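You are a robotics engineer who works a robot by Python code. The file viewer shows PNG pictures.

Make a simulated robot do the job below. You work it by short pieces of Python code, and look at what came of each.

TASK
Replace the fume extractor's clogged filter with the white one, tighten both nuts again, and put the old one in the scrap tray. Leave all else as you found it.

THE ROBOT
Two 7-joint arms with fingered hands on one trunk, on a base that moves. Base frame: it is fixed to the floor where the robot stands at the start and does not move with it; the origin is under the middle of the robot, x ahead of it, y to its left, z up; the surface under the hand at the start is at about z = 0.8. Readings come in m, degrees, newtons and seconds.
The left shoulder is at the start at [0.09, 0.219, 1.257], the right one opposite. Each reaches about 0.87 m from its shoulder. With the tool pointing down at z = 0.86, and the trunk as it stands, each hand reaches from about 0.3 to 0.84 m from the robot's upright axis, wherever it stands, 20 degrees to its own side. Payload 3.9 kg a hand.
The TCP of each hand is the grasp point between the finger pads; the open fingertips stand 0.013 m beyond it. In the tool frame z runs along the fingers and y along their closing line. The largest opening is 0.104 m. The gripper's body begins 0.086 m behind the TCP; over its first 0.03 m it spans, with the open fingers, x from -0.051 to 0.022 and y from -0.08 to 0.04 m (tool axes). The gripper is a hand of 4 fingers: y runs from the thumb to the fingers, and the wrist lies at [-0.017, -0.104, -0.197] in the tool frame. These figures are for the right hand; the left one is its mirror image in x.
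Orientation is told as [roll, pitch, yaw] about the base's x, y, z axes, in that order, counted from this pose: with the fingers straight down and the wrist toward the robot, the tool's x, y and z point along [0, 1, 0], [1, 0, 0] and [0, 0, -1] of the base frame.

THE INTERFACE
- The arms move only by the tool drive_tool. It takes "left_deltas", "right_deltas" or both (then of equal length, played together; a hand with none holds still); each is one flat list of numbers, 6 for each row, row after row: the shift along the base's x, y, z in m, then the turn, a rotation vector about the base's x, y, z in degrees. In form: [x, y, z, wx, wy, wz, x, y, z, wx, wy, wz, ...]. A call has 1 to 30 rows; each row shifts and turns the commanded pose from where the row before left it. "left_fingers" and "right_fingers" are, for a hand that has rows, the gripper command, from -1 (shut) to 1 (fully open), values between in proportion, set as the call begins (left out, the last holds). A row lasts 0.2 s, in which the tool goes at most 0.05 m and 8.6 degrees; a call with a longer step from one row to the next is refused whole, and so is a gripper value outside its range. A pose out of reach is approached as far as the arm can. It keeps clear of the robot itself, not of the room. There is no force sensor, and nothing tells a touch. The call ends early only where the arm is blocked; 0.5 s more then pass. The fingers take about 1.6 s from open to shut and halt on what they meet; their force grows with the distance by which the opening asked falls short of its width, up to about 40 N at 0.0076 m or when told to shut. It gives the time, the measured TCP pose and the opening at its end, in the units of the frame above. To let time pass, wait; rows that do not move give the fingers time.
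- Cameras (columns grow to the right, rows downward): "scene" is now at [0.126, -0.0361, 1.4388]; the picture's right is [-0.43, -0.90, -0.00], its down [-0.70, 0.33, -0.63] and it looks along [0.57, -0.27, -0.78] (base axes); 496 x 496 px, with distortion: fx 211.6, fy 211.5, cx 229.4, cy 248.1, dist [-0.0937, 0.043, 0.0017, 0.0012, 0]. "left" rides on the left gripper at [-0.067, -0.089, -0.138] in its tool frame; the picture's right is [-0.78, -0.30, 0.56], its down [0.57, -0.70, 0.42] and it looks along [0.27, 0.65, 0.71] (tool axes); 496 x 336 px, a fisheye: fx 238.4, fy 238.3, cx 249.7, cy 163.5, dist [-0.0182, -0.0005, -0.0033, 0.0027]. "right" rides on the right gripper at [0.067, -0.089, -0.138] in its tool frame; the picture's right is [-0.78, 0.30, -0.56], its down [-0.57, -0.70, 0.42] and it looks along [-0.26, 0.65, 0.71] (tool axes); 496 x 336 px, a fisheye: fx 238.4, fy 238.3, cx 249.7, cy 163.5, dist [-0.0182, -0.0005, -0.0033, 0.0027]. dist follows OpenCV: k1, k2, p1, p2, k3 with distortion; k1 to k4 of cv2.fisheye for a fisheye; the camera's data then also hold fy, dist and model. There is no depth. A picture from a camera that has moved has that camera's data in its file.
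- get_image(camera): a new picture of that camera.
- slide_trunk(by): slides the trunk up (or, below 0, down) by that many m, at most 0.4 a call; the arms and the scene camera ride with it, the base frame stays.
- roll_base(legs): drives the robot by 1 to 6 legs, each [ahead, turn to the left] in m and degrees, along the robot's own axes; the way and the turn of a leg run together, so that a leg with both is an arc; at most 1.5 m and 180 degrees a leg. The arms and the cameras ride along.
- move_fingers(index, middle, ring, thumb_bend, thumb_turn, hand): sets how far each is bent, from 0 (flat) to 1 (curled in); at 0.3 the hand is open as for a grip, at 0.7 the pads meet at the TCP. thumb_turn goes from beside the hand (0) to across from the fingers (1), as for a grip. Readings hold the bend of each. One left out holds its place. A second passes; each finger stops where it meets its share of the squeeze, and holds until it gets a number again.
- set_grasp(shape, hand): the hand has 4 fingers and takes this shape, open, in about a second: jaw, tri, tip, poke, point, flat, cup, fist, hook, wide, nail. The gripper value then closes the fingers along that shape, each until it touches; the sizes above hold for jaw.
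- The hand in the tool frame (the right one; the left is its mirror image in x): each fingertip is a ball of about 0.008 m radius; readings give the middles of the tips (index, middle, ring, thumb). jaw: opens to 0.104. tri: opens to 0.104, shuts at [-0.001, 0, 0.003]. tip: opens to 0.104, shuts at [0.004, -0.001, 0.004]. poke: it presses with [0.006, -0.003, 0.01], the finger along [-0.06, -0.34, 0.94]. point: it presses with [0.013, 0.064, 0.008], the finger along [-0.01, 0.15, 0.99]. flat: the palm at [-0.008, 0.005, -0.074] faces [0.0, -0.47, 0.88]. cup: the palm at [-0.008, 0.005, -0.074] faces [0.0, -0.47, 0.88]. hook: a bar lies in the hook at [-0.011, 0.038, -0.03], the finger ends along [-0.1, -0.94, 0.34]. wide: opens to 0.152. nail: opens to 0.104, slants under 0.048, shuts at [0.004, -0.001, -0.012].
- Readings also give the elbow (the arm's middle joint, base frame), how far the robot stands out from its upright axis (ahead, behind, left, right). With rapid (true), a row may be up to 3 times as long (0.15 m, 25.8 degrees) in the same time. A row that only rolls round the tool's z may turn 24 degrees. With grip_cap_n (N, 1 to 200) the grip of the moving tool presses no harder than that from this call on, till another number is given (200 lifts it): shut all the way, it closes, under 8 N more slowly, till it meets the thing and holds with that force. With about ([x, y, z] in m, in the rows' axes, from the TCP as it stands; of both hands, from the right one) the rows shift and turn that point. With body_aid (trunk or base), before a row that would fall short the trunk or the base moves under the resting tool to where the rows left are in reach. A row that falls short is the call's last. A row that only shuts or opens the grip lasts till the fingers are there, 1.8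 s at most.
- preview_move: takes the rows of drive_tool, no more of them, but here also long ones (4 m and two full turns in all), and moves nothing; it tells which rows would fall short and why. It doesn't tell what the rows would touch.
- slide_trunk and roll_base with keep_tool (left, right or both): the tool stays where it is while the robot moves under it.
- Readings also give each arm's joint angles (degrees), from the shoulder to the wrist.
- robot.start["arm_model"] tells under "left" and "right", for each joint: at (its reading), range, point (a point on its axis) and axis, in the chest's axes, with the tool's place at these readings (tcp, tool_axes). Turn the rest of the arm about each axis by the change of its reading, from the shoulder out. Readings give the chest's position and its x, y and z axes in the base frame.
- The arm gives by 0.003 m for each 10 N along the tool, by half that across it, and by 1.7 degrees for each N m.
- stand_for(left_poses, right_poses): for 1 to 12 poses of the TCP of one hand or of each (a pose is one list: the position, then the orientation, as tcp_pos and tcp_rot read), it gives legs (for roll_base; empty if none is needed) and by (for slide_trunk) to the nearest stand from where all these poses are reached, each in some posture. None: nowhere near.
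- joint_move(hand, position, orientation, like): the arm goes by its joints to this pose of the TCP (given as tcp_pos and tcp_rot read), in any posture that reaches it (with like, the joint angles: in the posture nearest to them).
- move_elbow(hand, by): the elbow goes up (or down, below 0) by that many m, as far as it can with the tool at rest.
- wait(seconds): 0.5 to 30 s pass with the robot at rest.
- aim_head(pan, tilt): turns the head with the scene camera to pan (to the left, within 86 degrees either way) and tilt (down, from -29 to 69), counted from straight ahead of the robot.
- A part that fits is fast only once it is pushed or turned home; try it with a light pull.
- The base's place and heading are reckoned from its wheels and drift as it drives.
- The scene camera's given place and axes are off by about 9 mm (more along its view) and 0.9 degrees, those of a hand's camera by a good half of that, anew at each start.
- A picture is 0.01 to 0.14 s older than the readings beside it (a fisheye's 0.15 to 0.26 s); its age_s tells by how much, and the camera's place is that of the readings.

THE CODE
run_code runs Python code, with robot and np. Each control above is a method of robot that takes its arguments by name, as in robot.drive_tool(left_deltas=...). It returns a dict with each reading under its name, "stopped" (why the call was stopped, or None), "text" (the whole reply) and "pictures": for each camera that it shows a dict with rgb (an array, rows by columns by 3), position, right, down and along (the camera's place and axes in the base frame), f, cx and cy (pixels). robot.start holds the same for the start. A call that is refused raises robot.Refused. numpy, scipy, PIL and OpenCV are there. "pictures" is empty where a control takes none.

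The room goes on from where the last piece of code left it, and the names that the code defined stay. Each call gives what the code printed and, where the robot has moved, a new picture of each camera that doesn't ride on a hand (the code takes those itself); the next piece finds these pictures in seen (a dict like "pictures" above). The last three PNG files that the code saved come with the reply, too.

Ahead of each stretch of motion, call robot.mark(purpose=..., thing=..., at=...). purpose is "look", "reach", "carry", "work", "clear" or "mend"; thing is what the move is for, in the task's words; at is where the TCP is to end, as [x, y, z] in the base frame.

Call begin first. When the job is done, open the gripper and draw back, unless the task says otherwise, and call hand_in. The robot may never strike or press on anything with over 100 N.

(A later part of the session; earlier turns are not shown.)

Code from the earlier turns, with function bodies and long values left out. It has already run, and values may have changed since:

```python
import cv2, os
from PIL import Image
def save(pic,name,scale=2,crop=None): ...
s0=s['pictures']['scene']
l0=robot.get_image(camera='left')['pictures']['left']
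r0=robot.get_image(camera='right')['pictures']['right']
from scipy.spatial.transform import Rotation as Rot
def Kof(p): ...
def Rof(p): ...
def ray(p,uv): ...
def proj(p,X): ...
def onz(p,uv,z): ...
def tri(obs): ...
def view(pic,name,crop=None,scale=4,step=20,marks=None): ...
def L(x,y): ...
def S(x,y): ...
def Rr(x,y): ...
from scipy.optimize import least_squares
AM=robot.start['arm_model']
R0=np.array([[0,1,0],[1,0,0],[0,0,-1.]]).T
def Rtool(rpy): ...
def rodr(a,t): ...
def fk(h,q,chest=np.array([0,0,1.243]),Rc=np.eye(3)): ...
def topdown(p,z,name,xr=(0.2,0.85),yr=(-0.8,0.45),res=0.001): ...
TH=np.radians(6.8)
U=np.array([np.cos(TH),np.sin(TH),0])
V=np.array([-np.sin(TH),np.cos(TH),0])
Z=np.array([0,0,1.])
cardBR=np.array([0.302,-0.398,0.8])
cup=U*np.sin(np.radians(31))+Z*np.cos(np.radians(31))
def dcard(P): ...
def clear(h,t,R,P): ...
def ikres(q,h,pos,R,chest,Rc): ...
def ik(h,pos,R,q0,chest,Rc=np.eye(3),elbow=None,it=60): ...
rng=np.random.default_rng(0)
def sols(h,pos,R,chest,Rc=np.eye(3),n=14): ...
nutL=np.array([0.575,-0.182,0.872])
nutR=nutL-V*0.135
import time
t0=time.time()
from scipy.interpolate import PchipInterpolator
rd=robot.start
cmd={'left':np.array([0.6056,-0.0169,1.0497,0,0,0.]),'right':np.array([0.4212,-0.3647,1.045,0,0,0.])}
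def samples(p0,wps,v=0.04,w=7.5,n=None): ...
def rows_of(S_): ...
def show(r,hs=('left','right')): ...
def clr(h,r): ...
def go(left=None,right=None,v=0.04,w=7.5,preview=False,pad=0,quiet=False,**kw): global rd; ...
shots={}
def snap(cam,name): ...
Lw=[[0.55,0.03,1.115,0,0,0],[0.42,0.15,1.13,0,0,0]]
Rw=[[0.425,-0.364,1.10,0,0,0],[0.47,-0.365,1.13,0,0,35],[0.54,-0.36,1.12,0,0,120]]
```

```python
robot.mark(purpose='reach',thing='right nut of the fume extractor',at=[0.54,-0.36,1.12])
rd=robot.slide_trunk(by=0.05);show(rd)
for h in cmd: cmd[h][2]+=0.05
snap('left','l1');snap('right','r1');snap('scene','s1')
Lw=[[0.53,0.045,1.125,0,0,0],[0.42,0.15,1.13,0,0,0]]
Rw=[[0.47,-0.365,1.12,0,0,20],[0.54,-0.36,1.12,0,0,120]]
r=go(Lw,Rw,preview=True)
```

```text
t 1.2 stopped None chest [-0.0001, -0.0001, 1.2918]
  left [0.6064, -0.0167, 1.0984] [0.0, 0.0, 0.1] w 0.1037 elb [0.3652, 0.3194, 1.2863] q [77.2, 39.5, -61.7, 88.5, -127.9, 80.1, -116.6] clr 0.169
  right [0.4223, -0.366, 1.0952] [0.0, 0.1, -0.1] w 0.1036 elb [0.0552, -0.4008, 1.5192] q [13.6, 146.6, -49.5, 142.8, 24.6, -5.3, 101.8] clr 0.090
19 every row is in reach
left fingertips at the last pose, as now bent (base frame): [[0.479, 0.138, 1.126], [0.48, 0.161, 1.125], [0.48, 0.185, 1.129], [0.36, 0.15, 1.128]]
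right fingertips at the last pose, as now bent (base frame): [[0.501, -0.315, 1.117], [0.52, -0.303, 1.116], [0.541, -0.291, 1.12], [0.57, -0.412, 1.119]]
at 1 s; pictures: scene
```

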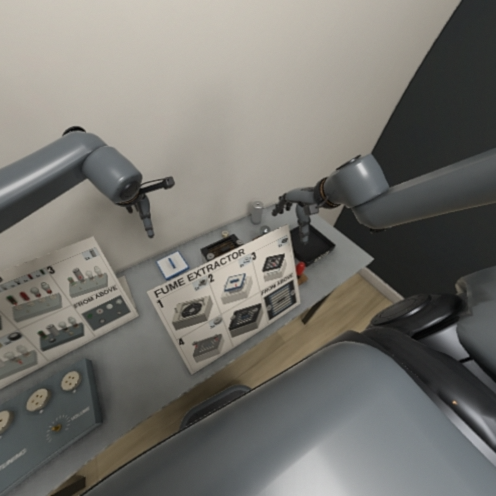

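```python
go(Lw,Rw)
l2=snap('left','l2');r2=snap('right','r2');s2=snap('scene','s2')
view(l2,'l.png',scale=2.5);view(r2,'r.png',scale=3)
```

```text
t 6.4 stopped None chest [0.0002, -0.0002, 1.2327]
  left [0.4205, 0.1486, 1.1291] [0.2, 0.2, 0.3] w 0.1037 elb [0.1814, 0.4787, 1.3424] q [88.5, 94.5, -65.3, 136.3, -98.4, 75.0, -113.1] clr 0.146
  right [0.5369, -0.3601, 1.1211] [-2.4, 1.5, 117.3] w 0.1038 elb [0.2481, -0.4029, 1.3583] q [-67.6, 147.8, 36.8, 53.8, -10.2, 97.3, 46.8] clr 0.128
at 6 s; pictures: scene, l.png, r.png
```

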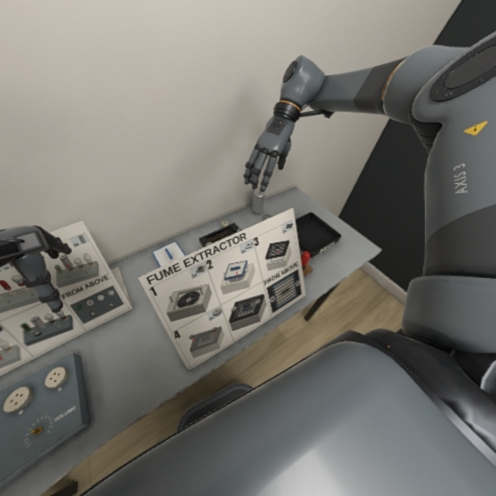

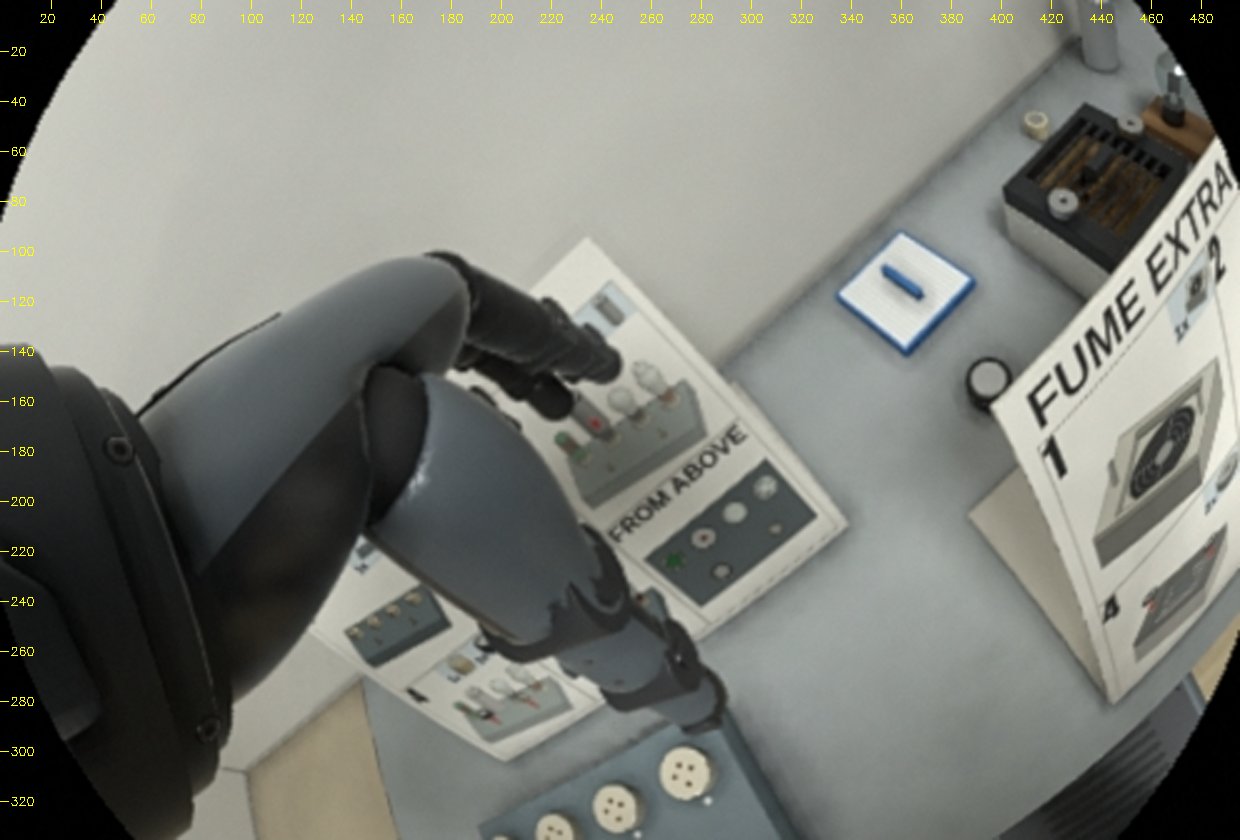

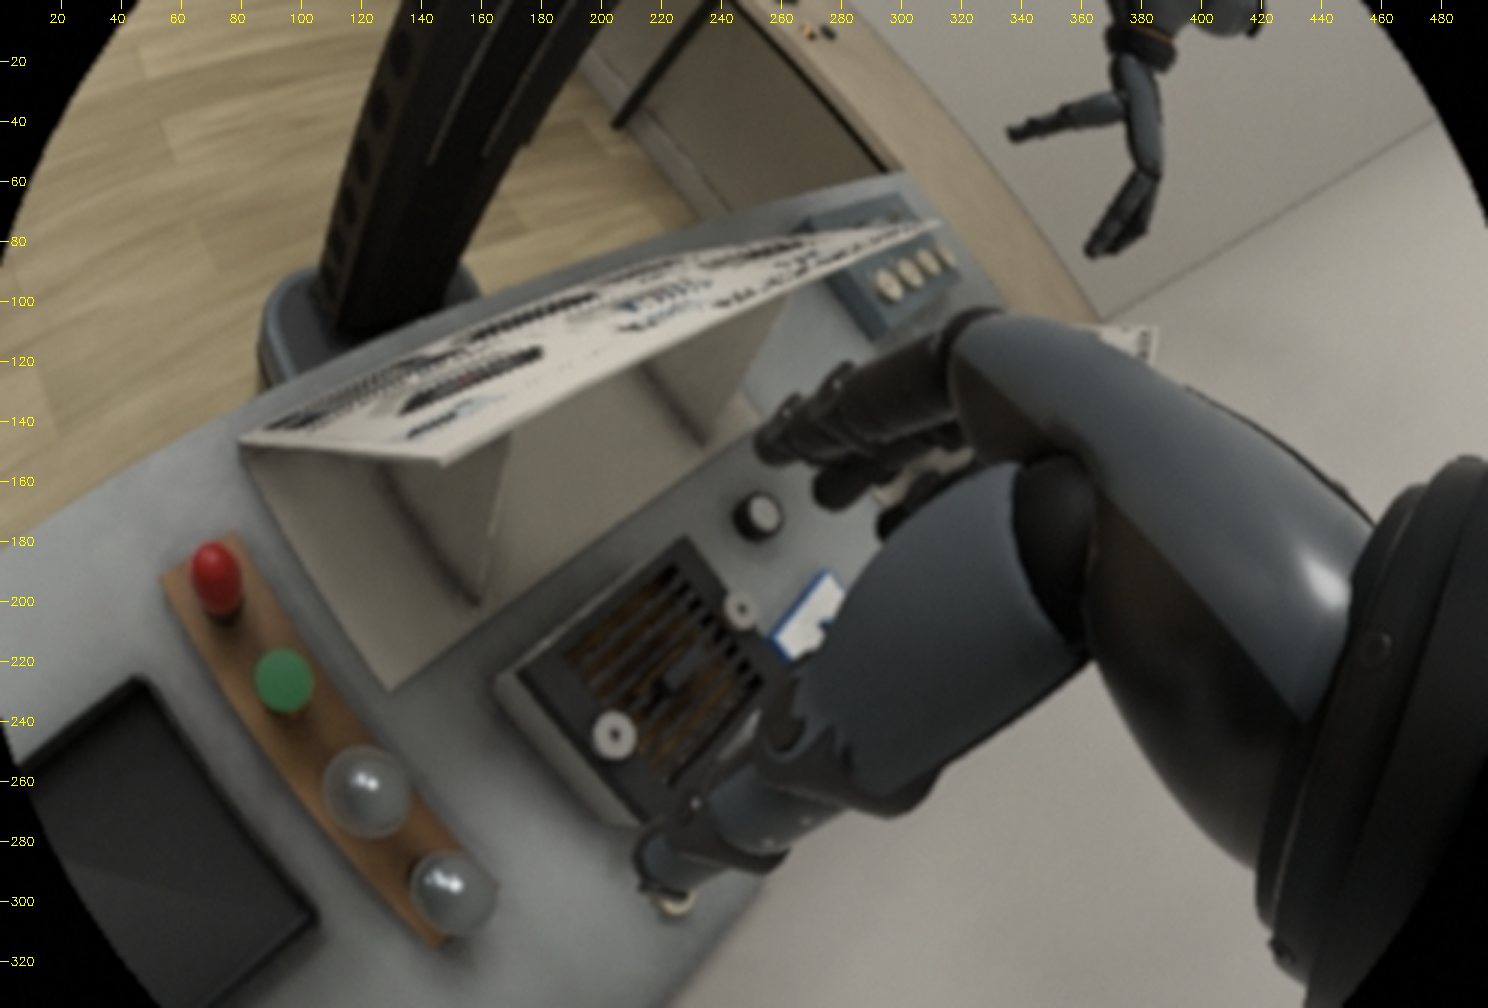

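```python
print(rd['text'])
view(r2,'a.png',(150,160,290,320),8,10)
view(l2,'b.png',(320,10,496,220),6,10)
view(shots['l1'],'c.png',(280,40,496,300),5,10)
```

```text
time_s: 6.4
left_tcp_pos: [0.4205, 0.1486, 1.1291]
left_tcp_rot: [0.2, 0.2, 0.3]
left_gripper_width: 0.1037
left_shape: jaw
left_bend: [0.3, 0.3, 0.3, 0.3, 0.98]
left_fingertips: [[-0.0117, 0.0588, 0.003], [0.0111, 0.0602, 0.0044], [0.035, 0.0603, 0.0], [-0.0005, -0.0605, 0.0014]]
left_joint angles: [88.5, 94.5, -65.3, 136.3, -98.4, 75.0, -113.1]
left_elbow: [0.1814, 0.4787, 1.3424]
right_tcp_pos: [0.5369, -0.3601, 1.1211]
right_tcp_rot: [-2.4, 1.5, 117.3]
right_gripper_width: 0.1038
right_shape: jaw
right_bend: [0.3, 0.3, 0.3, 0.3, 0.98]
right_fingertips: [[0.0115, 0.0595, 0.0024], [-0.011, 0.0601, 0.0051], [-0.0351, 0.0597, 0.0001], [0.0001, -0.0596, 0.0004]]
right_joint angles: [-67.6, 147.8, 36.8, 53.8, -10.2, 97.3, 46.8]
right_elbow: [0.2481, -0.4029, 1.3583]
left joints allow a turn about the tool's z of: [40.0, -310.0]
right joints allow a turn about the tool's z of: [250.0, -80.0]
trunk travel left (down, up): [-0.745, 0.195]
robot x, y, heading: [-0.0008, -0.0014, -0.0]
stands out: [0.64, 0.235, 0.549, 0.549]
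chest position: [0.0002, -0.0002, 1.2327]
chest axes: [[1.0, 0.0, -0.0006], [0.0, 1.0, 0.0], [0.0006, 0.0, 1.0]]
head pan, tilt: [-25.4, 51.1]
at 6 s; pictures: a.png, b.png, c.png
```

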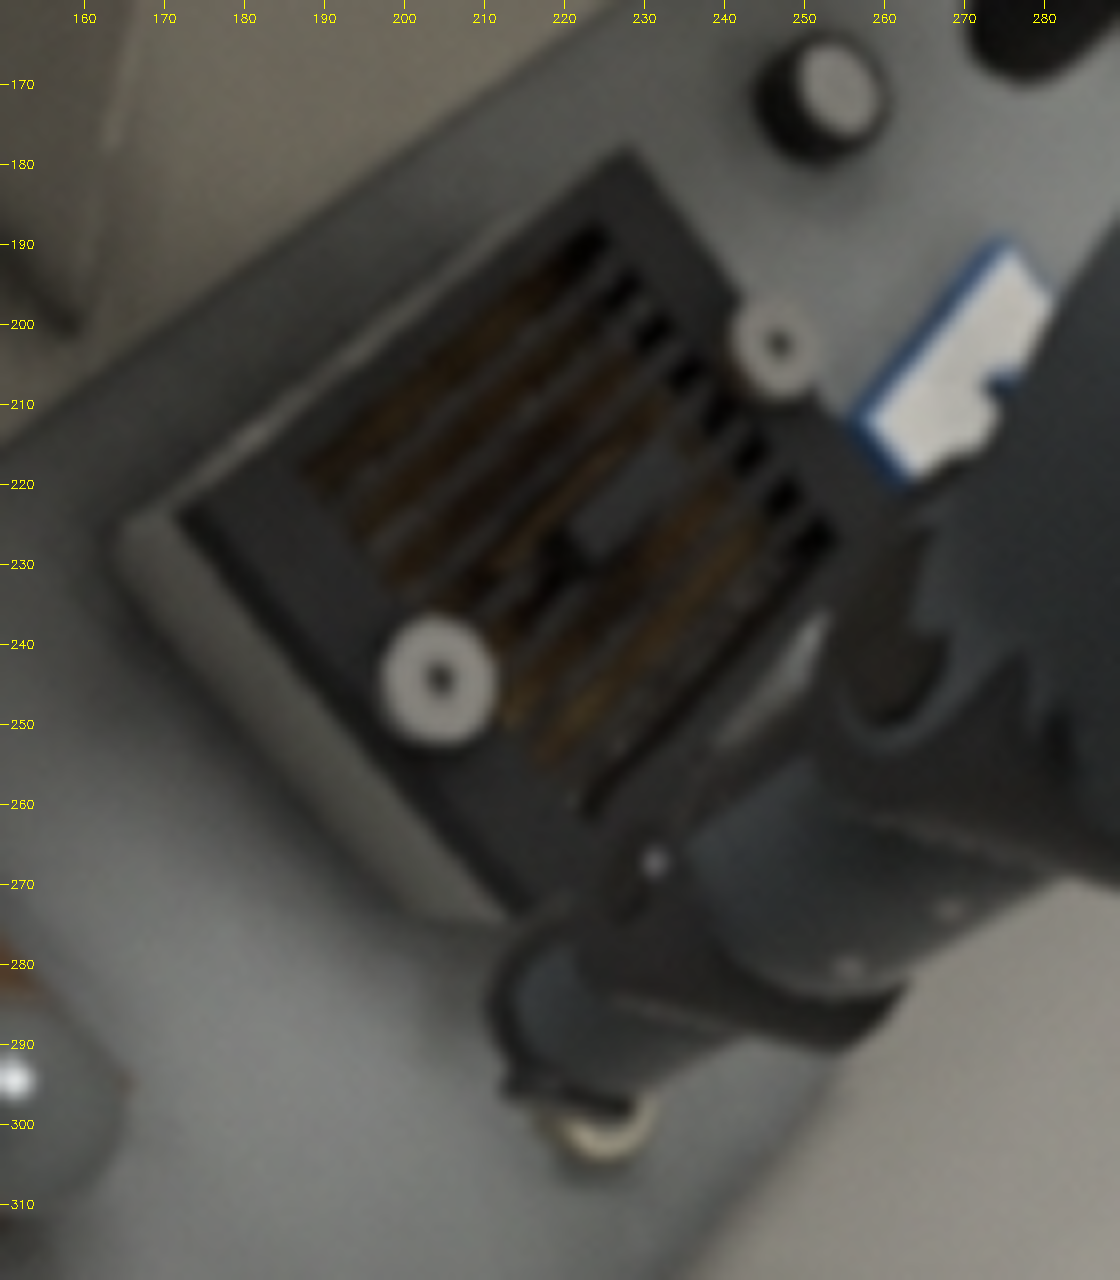

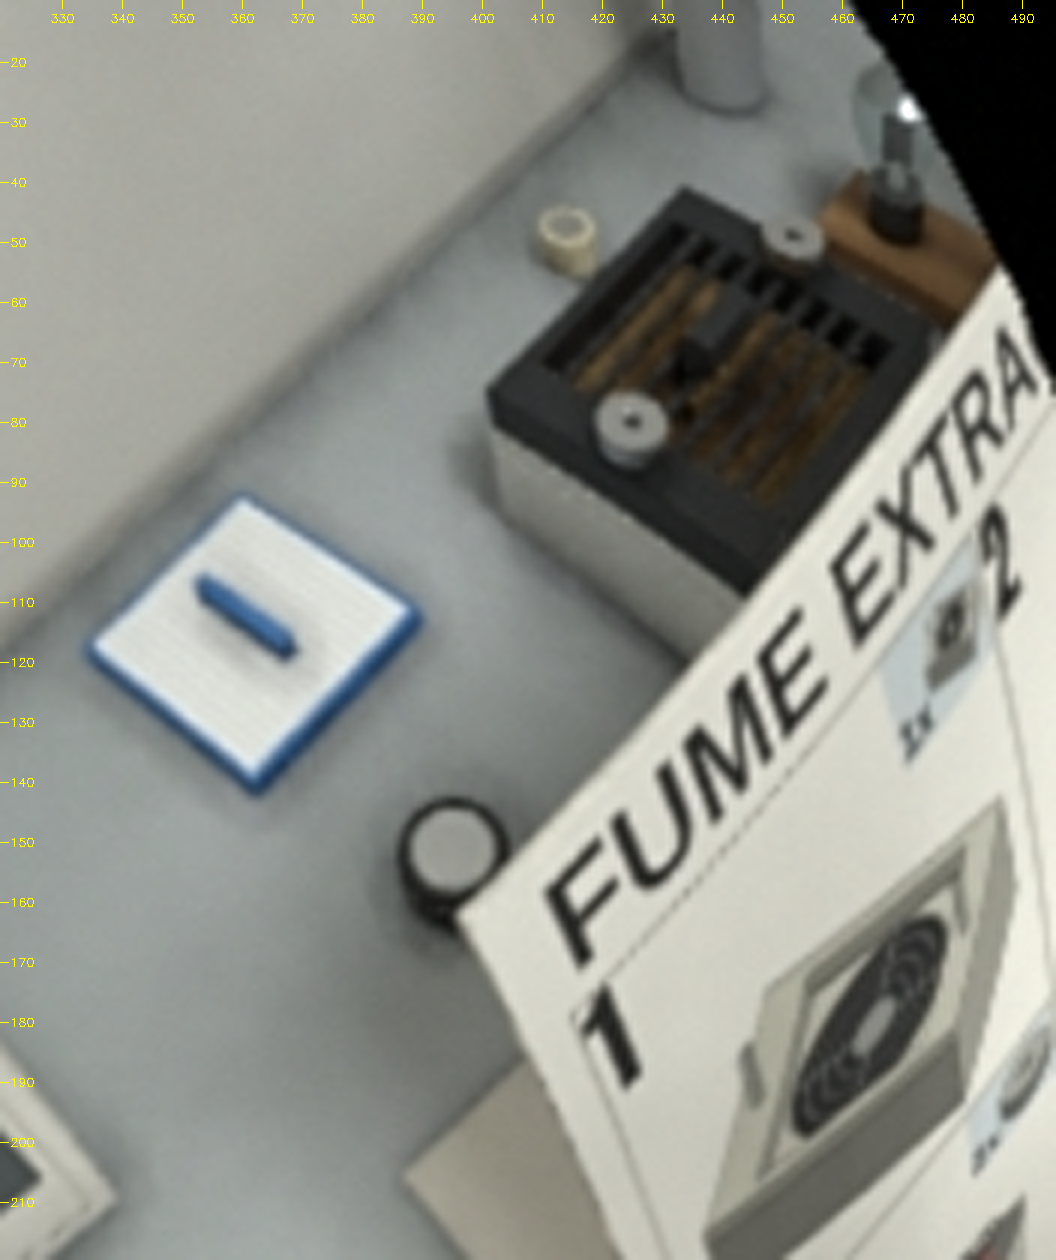

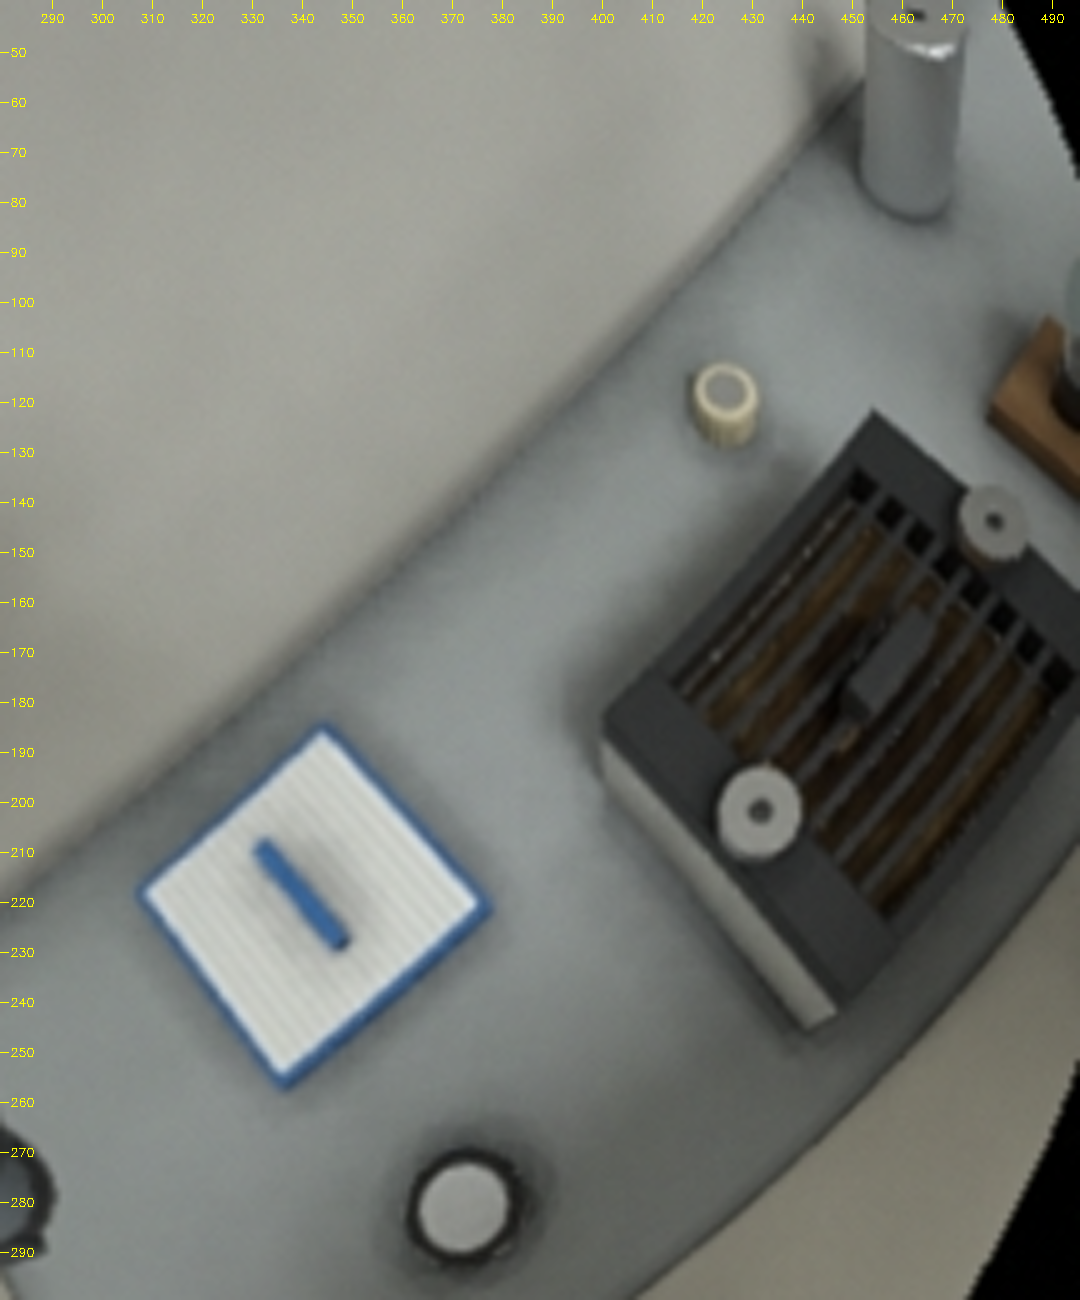

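```python
OBS={}
def ob(shot,org,sc,**kw):
    for k,(x,y) in kw.items(): OBS[(shot,k)]=np.array([org[0]+(x+.5)/sc-.5,org[1]+(y+.5)/sc-.5])
ob('l0',(280,0),4,nL=(626,765),nR=(823,506),cFL=(480,680),cFR=(713,415),cNL=(712,940),fFR=(233,712),fFL=(79,850),fNL=(196,1010),fNR=(370,858),k1=(580,410),k2=(358,1131),cyl=(732,93),tF=(176,808),tN=(247,889))
ob('l1',(280,40),5,nL=(760,811),nR=(994,521),cFL=(602,715),cFR=(874,409),cNL=(850,1003),fFR=(324,736),fFL=(150,893),fNL=(284,1075),fNR=(478,904),k1=(726,390),k2=(463,1207),cyl=(914,14),tF=(261,846),tN=(340,940))
ob('l2',(320,10),6,nL=(633,422),nR=(793,235),cFL=(487,388),cFR=(685,186),fFR=(243,502),fFL=(100,647),fNL=(254,777),fNR=(407,610),k1=(566,226),k2=(454,847),TL=(457,908),tF=(202,580),tN=(290,638))
ob('l2',(0,0),2.5,BL=(1113,703),BR2=(848,524),TR2=(587,237))
ob('r2',(150,160),8,nL=(780,344),nR=(440,679),cNL=(628,147),fNL=(1005,252),fNR=(866,418),k2=(836,88))
ob('r2',(0,0),3,TR=(442,463),BR=(240,441),TL=(940,221),TR2=(1158,328))
ob('s0',(130,180),6,fFR=(273,386),fFL=(146,442),k1=(571,268),cFL=(416,360),cFR=(622,269),cyl=(778,90),TR=(968,186),BR=(1047,702),TL=(58,598),BL=(357,1150),tray=(1259,343))
ob('s0',(0,200),4,BR2=(534,440),TR2=(338,92))
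ob('r0',(0,0),3,k1=(620,333),cFL=(417,226),BR=(468,977),tray=(942,910),fFL=(302,135),fFR=(389,180))
CAL={c:np.zeros(6) for c in('left','right','scene')}
def corr(p,c=None,e=None):
    c=CAL[p['cam']] if c is None else c
    if e is not None: c=c+e
    R=Rof(p);q=dict(p);q['position']=p['position']+R@c[:3]
    R=R@Rot.from_rotvec(c[3:]).as_matrix();q['right'],q['down'],q['along']=R.T
    return q
PT={}
FIX={}
def BA(OBS,extra=None,sig=0.5,verbose=True):
    names=sorted({k for s,k in OBS if sum(1 for s2,k2 in OBS if k2==k)>1});sh=sorted({s for s,k in OBS if k in names});cams=['left','right','scene']
    X0=[PT[k] if k in PT else tri([(corr(shots[s]),uv) for (s,k2),uv in OBS.items() if k2==k])[0] for k in names]
    x0=np.r_[np.concatenate([CAL[c] for c in cams]),np.zeros(6*len(sh)),np.ravel(X0)]
    by={s:[k for (s2,k) in OBS if s2==s and k in names] for s in sh}
    def un(x): return dict(zip(cams,x[:18].reshape(3,6))),dict(zip(sh,x[18:18+6*len(sh)].reshape(-1,6))),dict(zip(names,x[18+6*len(sh):].reshape(-1,3)))
    def res(x,rep=False):
        C,E,X=un(x);o=[]
        for s in sh:
            p=corr(shots[s],C[shots[s]['cam']],E[s]);d=proj(p,np.array([X[k] for k in by[s]]))-np.array([OBS[s,k] for k in by[s]])
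            if rep: print(s,{k:tuple(np.round(a,1).tolist()) for k,a in zip(by[s],d) if np.abs(a).max()>0.8},'rms %.2f'%np.sqrt((d**2).mean()))
            o.append(d.ravel()/sig);o.append(E[s]/np.r_[[0.0005]*3,[0.002]*3])
        for c in cams: o.append(C[c]/(np.r_[[0.006]*3,[0.011]*3] if c=='scene' else np.r_[[0.0035]*3,[0.007]*3]))
        if extra: o.append(np.ravel(extra(C,X)))
        return np.concatenate(o)
    r=least_squares(res,x0,loss='soft_l1',x_scale=0.001,max_nfev=40)
    C,E,X=un(r.x);CAL.update(C);PT.update(X)
    if verbose:
        res(r.x,True)
        for c in cams: print(c,C[c][:3]*1000,np.degrees(C[c][3:]))
        for k in names: print(k,X[k])
def ex1(C,X): return [(X['nL'][2]-X['nR'][2])/0.0005,(X['cFL'][2]-X['cFR'][2])/0.0005,(X['cFL'][2]-X['cNL'][2])/0.0005,(X['TL'][2]-X['TR'][2])/0.001,(X['BL'][2]-X['BR'][2])/0.001]+[(X['fFR'][2]-X[k][2])/0.0005 for k in('fFL','fNL','fNR')]
BA(OBS,ex1)
```

```text
l0 {} rms 0.15
l1 {} rms 0.13
l2 {'TR2': (0.0, -1.2)} rms 0.28
r0 {'fFL': (-1.1, 0.0), 'fFR': (-0.3, 0.9)} rms 0.50
r2 {'BR': (-1.7, -0.2), 'TR2': (-7.9, 0.2)} rms 1.84
s0 {'cFR': (0.9, -0.1), 'TR2': (-5.2, 3.9)} rms 1.30
left [ 2.165   4.3328 -5.2767] [-0.2726 -0.3165  0.3592]
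right [ 1.4219 -1.9405  1.9498] [-0.3291  0.3109 -0.0033]
scene [ 2.5262  1.617  -0.5501] [ 0.8286  0.3157 -0.355 ]
BL [0.2557 0.0131 0.8086]
BR [ 0.3018 -0.4004  0.8087]
BR2 [0.4996 0.1208 0.7993]
TL [0.4054 0.0305 1.0657]
TR [ 0.4517 -0.3826  1.0656]
TR2 [0.5505 0.1196 1.1263]
cFL [ 0.6206 -0.1595  0.8811]
cFR [ 0.6378 -0.3066  0.8812]
cNL [ 0.5023 -0.1734  0.8811]
cyl [ 0.732  -0.4692  0.9042]
fFL [0.6881 0.0065 0.8133]
fFR [ 0.7021 -0.0823  0.8133]
fNL [ 0.5975 -0.007   0.8131]
fNR [ 0.612  -0.0971  0.8133]
k1 [ 0.706  -0.2973  0.8262]
k2 [ 0.5209 -0.0431  0.8221]
nL [ 0.5629 -0.1778  0.8953]
nR [ 0.5779 -0.3016  0.8953]
tF [ 0.6733 -0.0411  0.8265]
tN [ 0.6261 -0.0496  0.8274]
tray [ 0.4389 -0.6737  0.8413]
at 6 s; pictures: none, as the robot has not moved
```

```python
for k in [('r2','TR2'),('s0','TR2')]: OBS.pop(k)
PT.pop('TR2');BA(OBS,ex1)
p=corr(r2);im=dict(r2);im['rgb']=np.clip((r2['rgb']/255.)**0.5*300,0,255).astype(np.uint8)
view(im,'a.png',(70,0,230,140),7,10)
topdown(p,0.805,'b.png',xr=(0.15,0.8),yr=(-0.75,0.2),res=0.0008)
view(shots['s1'],'c.png',(200,180,350,300),8,10)
```

```text
l0 {} rms 0.14
l1 {} rms 0.13
l2 {'fNL': (0.1, -0.8)} rms 0.20
r0 {'fFL': (-1.1, 0.1), 'fFR': (-0.3, 1.0)} rms 0.53
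r2 {'BR': (-1.7, -0.3)} rms 0.46
s0 {} rms 0.22
left [ 1.7201  5.649  -3.8288] [-0.2591 -0.1953  0.1904]
right [ 0.7786 -1.3553  1.1486] [-0.264   0.3961  0.0041]
scene [ 2.9025  0.4922 -0.5562] [ 0.7269  0.3026 -0.2792]
BL [0.2559 0.013  0.8082]
BR [ 0.3014 -0.4004  0.8083]
BR2 [0.4975 0.1201 0.8033]
TL [0.4052 0.0315 1.0656]
TR [ 0.4517 -0.3831  1.0654]
cFL [ 0.6206 -0.159   0.8807]
cFR [ 0.6381 -0.3061  0.8808]
cNL [ 0.5025 -0.1729  0.8807]
cyl [ 0.7339 -0.471   0.9022]
fFL [0.6874 0.0066 0.8132]
fFR [ 0.7016 -0.082   0.8132]
fNL [ 0.5972 -0.007   0.8131]
fNR [ 0.6118 -0.0968  0.8132]
k1 [ 0.7063 -0.2971  0.8257]
k2 [ 0.5208 -0.043   0.8219]
nL [ 0.5631 -0.1773  0.8947]
nR [ 0.5782 -0.3014  0.8946]
tF [ 0.6732 -0.0409  0.8256]
tN [ 0.626  -0.0493  0.8265]
tray [ 0.4386 -0.6744  0.8406]
at 6 s; pictures: a.png, b.png, c.png
```

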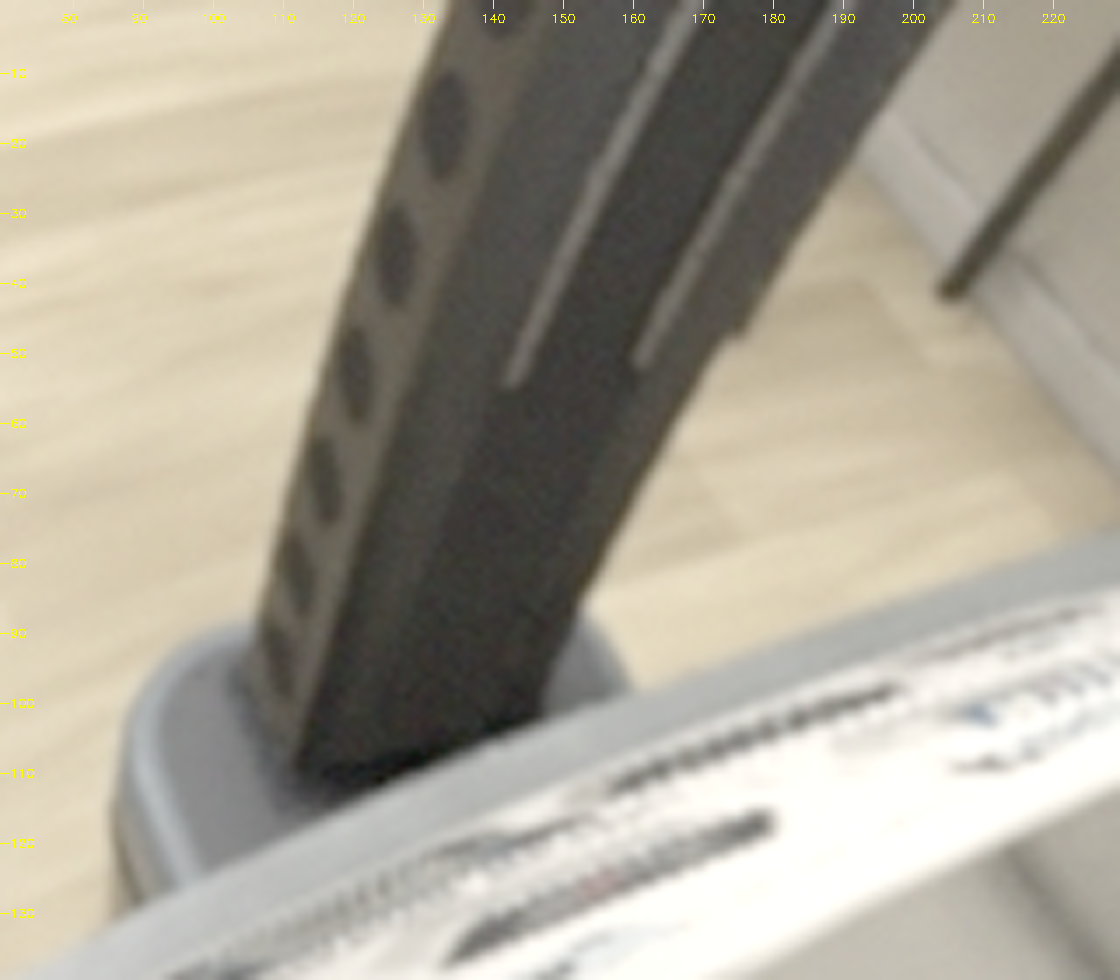

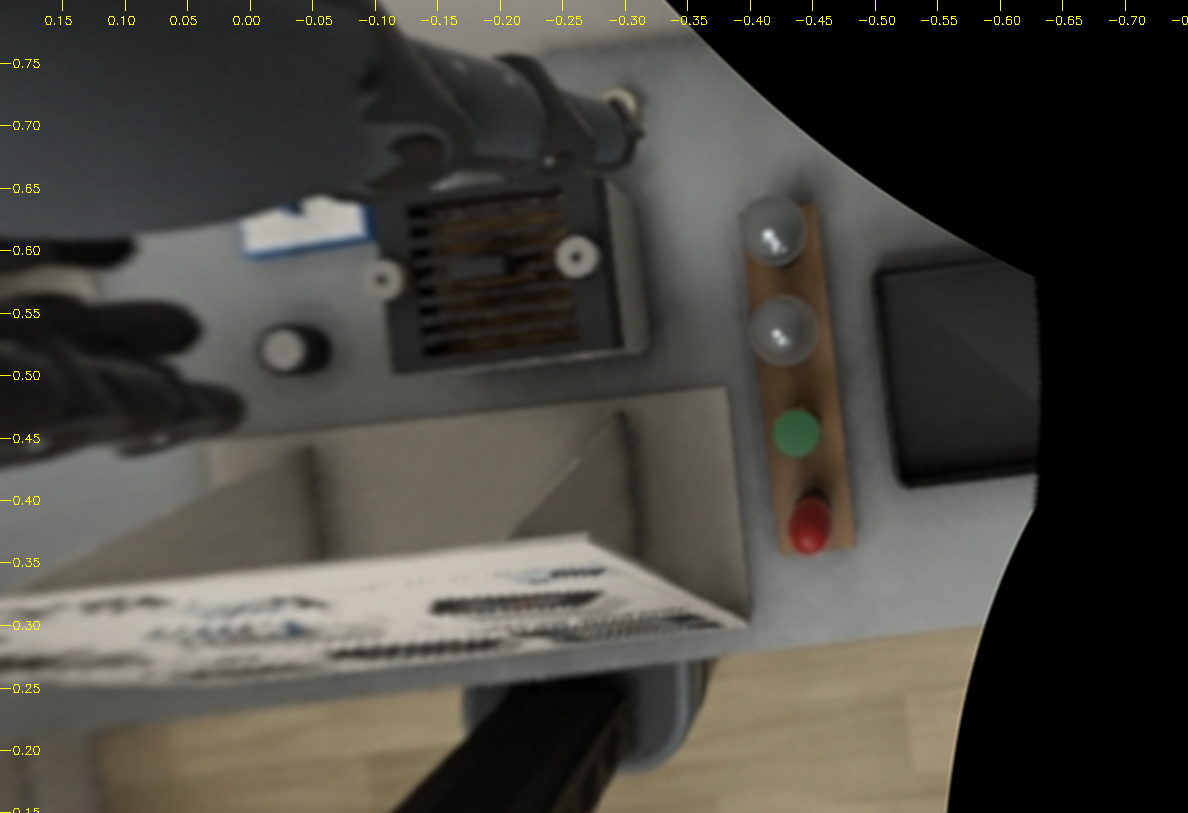

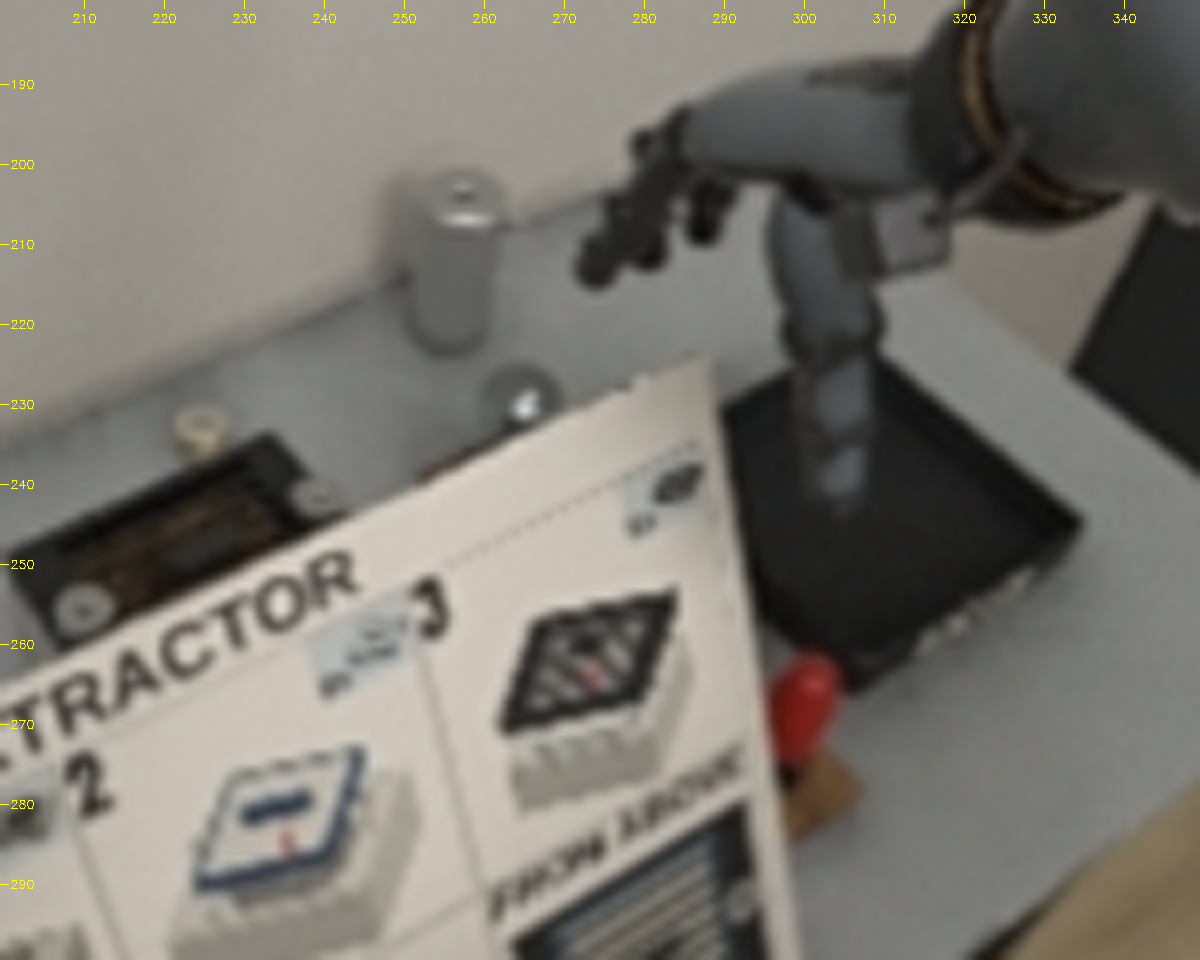

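```python
p=corr(r2)
a=ray(p,(120,82));b=ray(p,(155,80));c0=p['position']
sa,sb=a[1]/a[0],b[1]/b[0]
xf=c0[0]-2*c0[1]/(sa+sb);print('column front x',xf,'half width',c0[1]+sb*(xf-c0[0]))
print('valve',tri([(p,(151,297)),(corr(shots['s1']),(264.6,229.6))]))
print('red',tri([(p,(71,189)),(corr(shots['s1']),(301,264.5))]))
ps=corr(shots['s1'])
for uv in[(309,224),(335,244.6),(306.5,266)]: print('tray',onz(ps,uv,0.835))
print('tray',onz(p,(45,224),0.835),onz(p,(106,305),0.835))
print('table edge',onz(p,(10,176),0.803),onz(p,(150,101),0.803),onz(p,(296,57),0.803))
print('card2 TR',onz(corr(l2),(587/2.5,237/2.5),1.0655))
print('wall',onz(corr(l0),L(230,630),0.803),onz(corr(l0),L(680,170),0.803))
```

```text
column front x -0.06800266960586976 half width 0.09517126726702152
valve (array([ 0.5981, -0.4259,  0.8865]), [array([1. , 0.4]), array([0.4, 0.2])])
red (array([ 0.3982, -0.4508,  0.8879]), [array([-0.3, -0.1]), array([-0.2, -0. ])])
tray [ 0.5864 -0.6607  0.835 ]
tray [ 0.4417 -0.6821  0.835 ]
tray [ 0.4071 -0.5024  0.835 ]
tray [ 0.4156 -0.5196  0.835 ] [ 0.5774 -0.497   0.835 ]
table edge [ 0.2963 -0.5606  0.803 ] [ 0.2495 -0.1988  0.803 ] [0.1482 0.6552 0.803 ]
card2 TR [0.64   0.1373 1.0655]
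wall [ 0.7434 -0.1019  0.803 ] [ 0.7931 -0.5032  0.803 ]
at 6 s; pictures: none, as the robot has not moved
```

```python
TH=np.radians(6.7);U=np.array([np.cos(TH),np.sin(TH),0]);V=np.array([-np.sin(TH),np.cos(TH),0])
cardBR=np.array([0.3014,-0.4024,0.8083]);cup=U*0.5+Z*0.866
print('chest underside bound',[ (lambda d:c0[2]+d[2]*(xx-c0[0])/d[0])(ray(p,(170,0))) for xx in(-0.068,0.0,0.13)])
nutL=PT['nL']-[0,0,.003];nutR=PT['nR']-[0,0,.003]
def track(h,q,poses,ch,Rc=np.eye(3)):
    out=[]
    for P_ in poses:
        q,e=ik(h,np.array(P_[:3]),Rtool(P_[3:]),q,ch,Rc,it=30)
        if e>3e-3: break
        t,Rt,P,A=fk(h,q,ch,Rc);out.append((P_,q,clear(h,t,Rt,P),P[3]))
    return out
import warnings;warnings.filterwarnings('ignore')
ch=np.array([0.10,0,1.293])
for nm,n in(('R',nutR),('L',nutL)):
    for c,q,el in sols('right',n,Rtool([0,0,160]),ch,n=24):
        a=track('right',q,[[*n,0,0,ps_] for ps_ in range(160,30,-10)],ch);b=track('right',q,[[*n,0,0,ps_] for ps_ in range(160,330,10)],ch)
        print(nm,np.round(q),np.round(el,2),'range',a[-1][0][5],b[-1][0][5],'clr',[int(x[2]*1000) for x in a[::-1][::2]+b[::2]])
```

```text
chest underside bound [np.float64(0.8841244988071013), np.float64(0.9278589390772338), np.float64(1.011468898417193)]
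R [  92.   -5.  145.   61. -115.  -91.  168.] [ 0.46 -0.13  1.27] range 160 200 clr [137, 137, 138, 126]
R [ 93.  -8. 136.  83.  69.  91. -34.] [ 0.46 -0.12  1.28] range 40 220 clr [16, 20, 34, 62, 98, 133, 137, 137, 138, 134, 134]
R [  90.   51. -145.   67.  -22.   74.   12.] [ 0.44 -0.36  1.33] range 40 320 clr [11, 20, 34, 62, 98, 129, 137, 137, 138, 138, 136, 127, 105, 71, 38, 12]
R [ 96.  -4. 141.  82.  64.  87. -32.] [ 0.47 -0.13  1.29] range 40 220 clr [16, 20, 34, 62, 98, 133, 136, 136, 138, 138, 134]
R [ 84. -12. 126.  60. -99. -99. 165.] [ 0.45 -0.11  1.23] range 160 200 clr [123, 123, 109, 118]
R [  61.   61.  -81.   83.  115.  -90. -132.] [ 0.39 -0.42  1.26] range 40 220 clr [9, 20, 34, 62, 85, 91, 95, 95, 97, 95, 90]
R [ 79. -18. 113.  84.  86. 104. -37.] [ 0.44 -0.1   1.21] range 40 220 clr [16, 20, 34, 62, 88, 92, 92, 92, 103, 128, 134]
R [ 63.  59. -92.  62. -61.  90.  27.] [ 0.4  -0.42  1.25] range 40 320 clr [10, 20, 34, 62, 77, 83, 90, 90, 100, 109, 114, 109, 93, 67, 37, 12]
R [  55.   61.  -72.   83.  110.  -93. -130.] [ 0.38 -0.43  1.24] range 40 220 clr [8, 20, 34, 62, 75, 78, 81, 81, 83, 81, 77]
R [  69.  -18.   95.   61.  -76. -112.  166.] [ 0.43 -0.11  1.17] range 160 200 clr [79, 79, 90, 118]
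R [  69.  -18.   94.   61.  -75. -112.  166.] [ 0.42 -0.11  1.17] range 160 200 clr [78, 78, 90, 118]
R [  68.  -18.   93.   61.  -74. -113.  166.] [ 0.42 -0.11  1.17] range 160 170 clr [76, 76]
R [ 69. -20.  98.  84.  95. 112. -37.] [ 0.42 -0.1   1.17] range 40 220 clr [16, 20, 34, 60, 64, 68, 62, 62, 103, 128, 134]
R [  39.   53.  -46.   84.   94. -107. -127.] [ 0.35 -0.42  1.17] range 40 220 clr [-4, 15, 28, 32, 32, 31, 33, 33, 34, 37, 38]
R [ 41.  51. -48.  60. -92. 107.  31.] [ 0.36 -0.41  1.17] range 40 320 clr [-4, 12, 24, 29, 27, 26, 30, 30, 36, 46, 55, 61, 60, 48, 29, 9]
R [ 39.  50. -44.  60. -95. 108.  31.] [ 0.36 -0.41  1.16] range 40 320 clr [-9, 8, 20, 23, 22, 21, 24, 24, 30, 40, 49, 56, 56, 46, 28, 9]
R [  36.   51.  -42.   83.   91. -109. -127.] [ 0.35 -0.41  1.16] range 40 220 clr [-12, 6, 18, 22, 20, 20, 23, 23, 28, 37, 38]
R [  35.   46.  -33.   60. -105.  113.   30.] [ 0.35 -0.4   1.14] range 40 320 clr [-23, -4, 6, 8, 4, 2, 4, 4, 25, 38, 47, 55, 54, 45, 27, 9]
L [  94.   42. -141.   75.  -20.   67.   25.] [ 0.46 -0.32  1.34] range 40 320 clr [9, 19, 34, 58, 90, 127, 136, 136, 138, 138, 135, 126, 105, 71, 37, 11]
L [  82.   48. -121.   72.  -39.   73.   34.] [ 0.45 -0.35  1.3 ] range 40 320 clr [14, 19, 34, 58, 90, 118, 134, 134, 138, 138, 135, 126, 105, 71, 37, 11]
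L [  62.   53.  -79.   91.  113.  -85. -116.] [ 0.41 -0.39  1.24] range 40 250 clr [0, 19, 34, 58, 76, 87, 95, 95, 99, 99, 97, 90]
L [ 65.  51. -91.  70. -61.  84.  43.] [ 0.42 -0.38  1.24] range 40 320 clr [15, 19, 34, 48, 60, 73, 87, 87, 102, 115, 123, 120, 102, 71, 37, 11]
L [ 64.  51. -89.  70. -62.  85.  43.] [ 0.42 -0.38  1.24] range 40 320 clr [15, 19, 34, 46, 58, 71, 85, 85, 100, 113, 121, 119, 102, 71, 37, 11]
L [ 42.  42. -49.  68. -93. 104.  47.] [ 0.38 -0.37  1.15] range 40 320 clr [-20, -20, -22, -23, -20, -11, 9, 9, 30, 46, 57, 65, 70, 60, 36, 11]
L [  36.   40.  -42.   91.   88. -108. -111.] [ 0.36 -0.37  1.13] range 40 250 clr [-31, -29, -24, -19, -13, -4, 3, 3, 17, 37, 45, 46]
L [  38.   38.  -41.   68. -100.  108.   47.] [ 0.37 -0.36  1.13] range 40 320 clr [-29, -32, -36, -35, -32, -27, -3, -3, 18, 44, 57, 66, 70, 60, 36, 11]
at 6 s; pictures: none, as the robot has not moved
```

```python
qn=np.array(rd['right_joint angles'])
def simjm(q0,q1,ch,h='right',pr=True):
    T=[fk(h,q0+(q1-q0)*s,ch) for s in np.linspace(0,1,11)]
    a,b=T[0][0],T[-1][0];dev=[]
    for t,R,P,A in T:
        s=np.clip((t-a)@(b-a)/max(((b-a)@(b-a)),1e-9),0,1);dev.append(np.linalg.norm(t-a-s*(b-a)))
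        if pr: print('  ',t,'wrist',P[5],'elb',P[3],'dev %.2f clr %.2f'%(dev[-1],clear(h,t,R,P)))
    return max(dev),min(t[0][2] for t in T),max(t[0]@U for t in T)
ch=np.array([0.1,0,1.293])
q0,e=ik('right',np.array([0.54,-0.36,1.12]),Rtool([0,0,120]),qn,ch);print(q0,e)
for tgt in([0.55,-0.36,1.12,0,0,120],[0.55,-0.36,1.12,0,0,90],[0.57,-0.31,1.10,0,0,120]):
  for seed in([90,55,-140,70,-25,80,30],[70,60,-100,70,-60,85,40],[50,65,-70,70,-80,100,60],[90,0,140,80,60,90,-20]):
    q1,e=ik('right',np.array(tgt[:3]),Rtool(tgt[3:]),seed,ch);print(tgt,np.round(q1),'e %.3f'%e,np.round(simjm(q0,q1,ch,pr=False),3))
q1,e=ik('right',np.array([0.55,-0.36,1.12]),Rtool([0,0,120]),[90,55,-140,70,-25,80,30],ch);simjm(q0,q1,ch)
```

```text
[-59.4635 130.9873  32.9337  81.4966 -22.9872  86.8655  48.8178] 0.00011716440669898816
[0.55, -0.36, 1.12, 0, 0, 120] [ 118.   89. -144.   86.  -29.   85.   50.] e 0.000 [0.117 1.093 0.504]
[0.55, -0.36, 1.12, 0, 0, 120] [ 77.  95. -91.  85. -41.  92.  60.] e 0.000 [0.116 1.116 0.504]
[0.55, -0.36, 1.12, 0, 0, 120] [ 47.  90. -53.  83. -50.  99.  66.] e 0.000 [0.11  1.12  0.504]
[0.55, -0.36, 1.12, 0, 0, 120] [119.   8. 130. 102.  59. 106. -15.] e 0.000 [0.689 1.077 0.541]
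[0.55, -0.36, 1.12, 0, 0, 90] [ 122.  102. -145.   95.  -31.   71.   75.] e 0.000 [0.124 1.113 0.504]
[0.55, -0.36, 1.12, 0, 0, 90] [ 72. 105. -90.  95. -36.  74.  80.] e 0.001 [0.101 1.12  0.504]
[0.55, -0.36, 1.12, 0, 0, 90] [ 35. 102. -48.  93. -40.  77.  84.] e 0.000 [0.082 1.12  0.504]
[0.55, -0.36, 1.12, 0, 0, 90] [121.   9. 131. 111.  73. 103.   5.] e 0.000 [0.695 1.068 0.539]
[0.57, -0.31, 1.1, 0, 0, 120] [ 114.   83. -141.   88.  -24.   79.   53.] e 0.000 [0.106 1.074 0.53 ]
[0.57, -0.31, 1.1, 0, 0, 120] [ 77.  88. -91.  86. -41.  87.  65.] e 0.000 [0.106 1.096 0.53 ]
[0.57, -0.31, 1.1, 0, 0, 120] [ 49.  82. -53.  84. -54.  96.  72.] e 0.000 [0.106 1.099 0.53 ]
[0.57, -0.31, 1.1, 0, 0, 120] [120.   2. 136. 103.  64. 104. -10.] e 0.001 [0.689 1.051 0.541]
   [ 0.54 -0.36  1.12] wrist [ 0.6068 -0.4421  1.3166] elb [ 0.2781 -0.453   1.4224] dev 0.00 clr 0.13
   [ 0.5329 -0.4118  1.1427] wrist [ 0.58   -0.4903  1.3464] elb [ 0.2472 -0.4615  1.4342] dev 0.06 clr 0.14
   [ 0.5213 -0.4498  1.153 ] wrist [ 0.5513 -0.5327  1.3581] elb [ 0.2195 -0.4718  1.4322] dev 0.10 clr 0.16
   [ 0.5116 -0.4702  1.1491] wrist [ 0.5291 -0.5639  1.351 ] elb [ 0.2004 -0.4827  1.4193] dev 0.12 clr 0.16
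   [ 0.5087 -0.4717  1.1349] wrist [ 0.52   -0.5794  1.3302] elb [ 0.1934 -0.4923  1.4005] dev 0.12 clr 0.15
   [ 0.5137 -0.4563  1.1169] wrist [ 0.5263 -0.5773  1.3041] elb [ 0.1991 -0.499   1.3817] dev 0.10 clr 0.13
   [ 0.5238 -0.4289  1.1017] wrist [ 0.545  -0.5589  1.2821] elb [ 0.2158 -0.5015  1.3686] dev 0.07 clr 0.11
   [ 0.5347 -0.3975  1.0933] wrist [ 0.5696 -0.5288  1.2705] elb [ 0.2392 -0.4989  1.3657] dev 0.05 clr 0.10
   [ 0.5431 -0.3708  1.0931] wrist [ 0.593  -0.4941  1.2724] elb [ 0.2636 -0.4912  1.3752] dev 0.03 clr 0.10
   [ 0.5482 -0.3567  1.1016] wrist [ 0.6098 -0.4629  1.2881] elb [ 0.2829 -0.479   1.3972] dev 0.02 clr 0.11
   [ 0.55 -0.36  1.12] wrist [ 0.6169 -0.4422  1.3166] elb [ 0.2914 -0.4635  1.4292] dev 0.00 clr 0.13
at 6 s; pictures: none, as the robot has not moved
```

```python
robot.mark(purpose='reach',thing='right nut of the fume extractor',at=[0.572,-0.31,1.10])
rd=robot.roll_base(legs=[[0.10,0]],keep_tool='right');show(rd);print(rd['robot x, y, heading'],rd['trunk travel left (down, up)'])
ch=np.array(rd['chest position']);q0=np.array(rd['right_joint angles'])
q1,e=ik('right',np.array([0.572,-0.31,1.10]),Rtool([0,0,120]),[90,86,-110,86,-35,84,60],ch);print(q1,e);print(simjm(q0,q1,ch))
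r3=snap('right','r3');l3=snap('left','l3');s3=snap('scene','s3')
```

```text
t 10.1 stopped None chest [0.0995, 0.0001, 1.2322]
  left [0.5202, 0.15, 1.1285] [-0.1, -0.1, -0.1] w 0.1037 elb [0.2775, 0.4803, 1.3426] q [88.2, 95.1, -65.2, 136.5, -98.4, 74.3, -113.3] clr 0.165
  right [0.5416, -0.3601, 1.1196] [-0.1, 0.1, 119.7] w 0.1038 elb [0.2674, -0.4554, 1.3671] q [-53.7, 129.1, 35.6, 79.3, -24.5, 94.5, 54.1] clr 0.127
[0.0982, -0.0018, 0.1] [-0.685, 0.255]
[  96.7266   89.3684 -107.6011   85.7957  -35.5455   90.5245   64.9195] 0.0003286414199903864
   [ 0.542  -0.3599  1.1207] wrist [ 0.6083 -0.4422  1.3175] elb [ 0.2671 -0.4544  1.3692] dev 0.00 clr 0.13
   [ 0.5345 -0.3996  1.1373] wrist [ 0.5833 -0.4805  1.3396] elb [ 0.2402 -0.4632  1.3745] dev 0.04 clr 0.14
   [ 0.5254 -0.4292  1.144 ] wrist [ 0.5595 -0.5146  1.3475] elb [ 0.2176 -0.4731  1.3695] dev 0.07 clr 0.14
   [ 0.5188 -0.4464  1.1405] wrist [ 0.5424 -0.5402  1.3417] elb [ 0.2024 -0.4831  1.3566] dev 0.09 clr 0.14
   [ 0.518  -0.4498  1.1294] wrist [ 0.536  -0.5542  1.326 ] elb [ 0.197  -0.4919  1.3392] dev 0.09 clr 0.14
   [ 0.5235 -0.4395  1.1151] wrist [ 0.5419 -0.5542  1.3058] elb [ 0.2019 -0.4983  1.3214] dev 0.08 clr 0.12
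   [ 0.534  -0.4178  1.1017] wrist [ 0.5584 -0.5396  1.2873] elb [ 0.2163 -0.5013  1.3072] dev 0.06 clr 0.11
   [ 0.5464 -0.3885  1.0926] wrist [ 0.5813 -0.5119  1.2755] elb [ 0.2377 -0.5     1.3   ] dev 0.04 clr 0.10
   [ 0.5578 -0.357   1.0892] wrist [ 0.6053 -0.4746  1.2729] elb [ 0.2624 -0.494   1.3022] dev 0.03 clr 0.11
   [ 0.5664 -0.3291  1.0916] wrist [ 0.6255 -0.4328  1.2803] elb [ 0.2865 -0.4836  1.3148] dev 0.02 clr 0.12
   [ 0.5719 -0.3099  1.1   ] wrist [ 0.6388 -0.3921  1.2966] elb [ 0.3056 -0.4693  1.3374] dev 0.00 clr 0.14
(np.float64(0.09340949766802288), np.float64(1.0891617783623841), np.float64(0.5318796525634324))
at 10 s; pictures: scene
```

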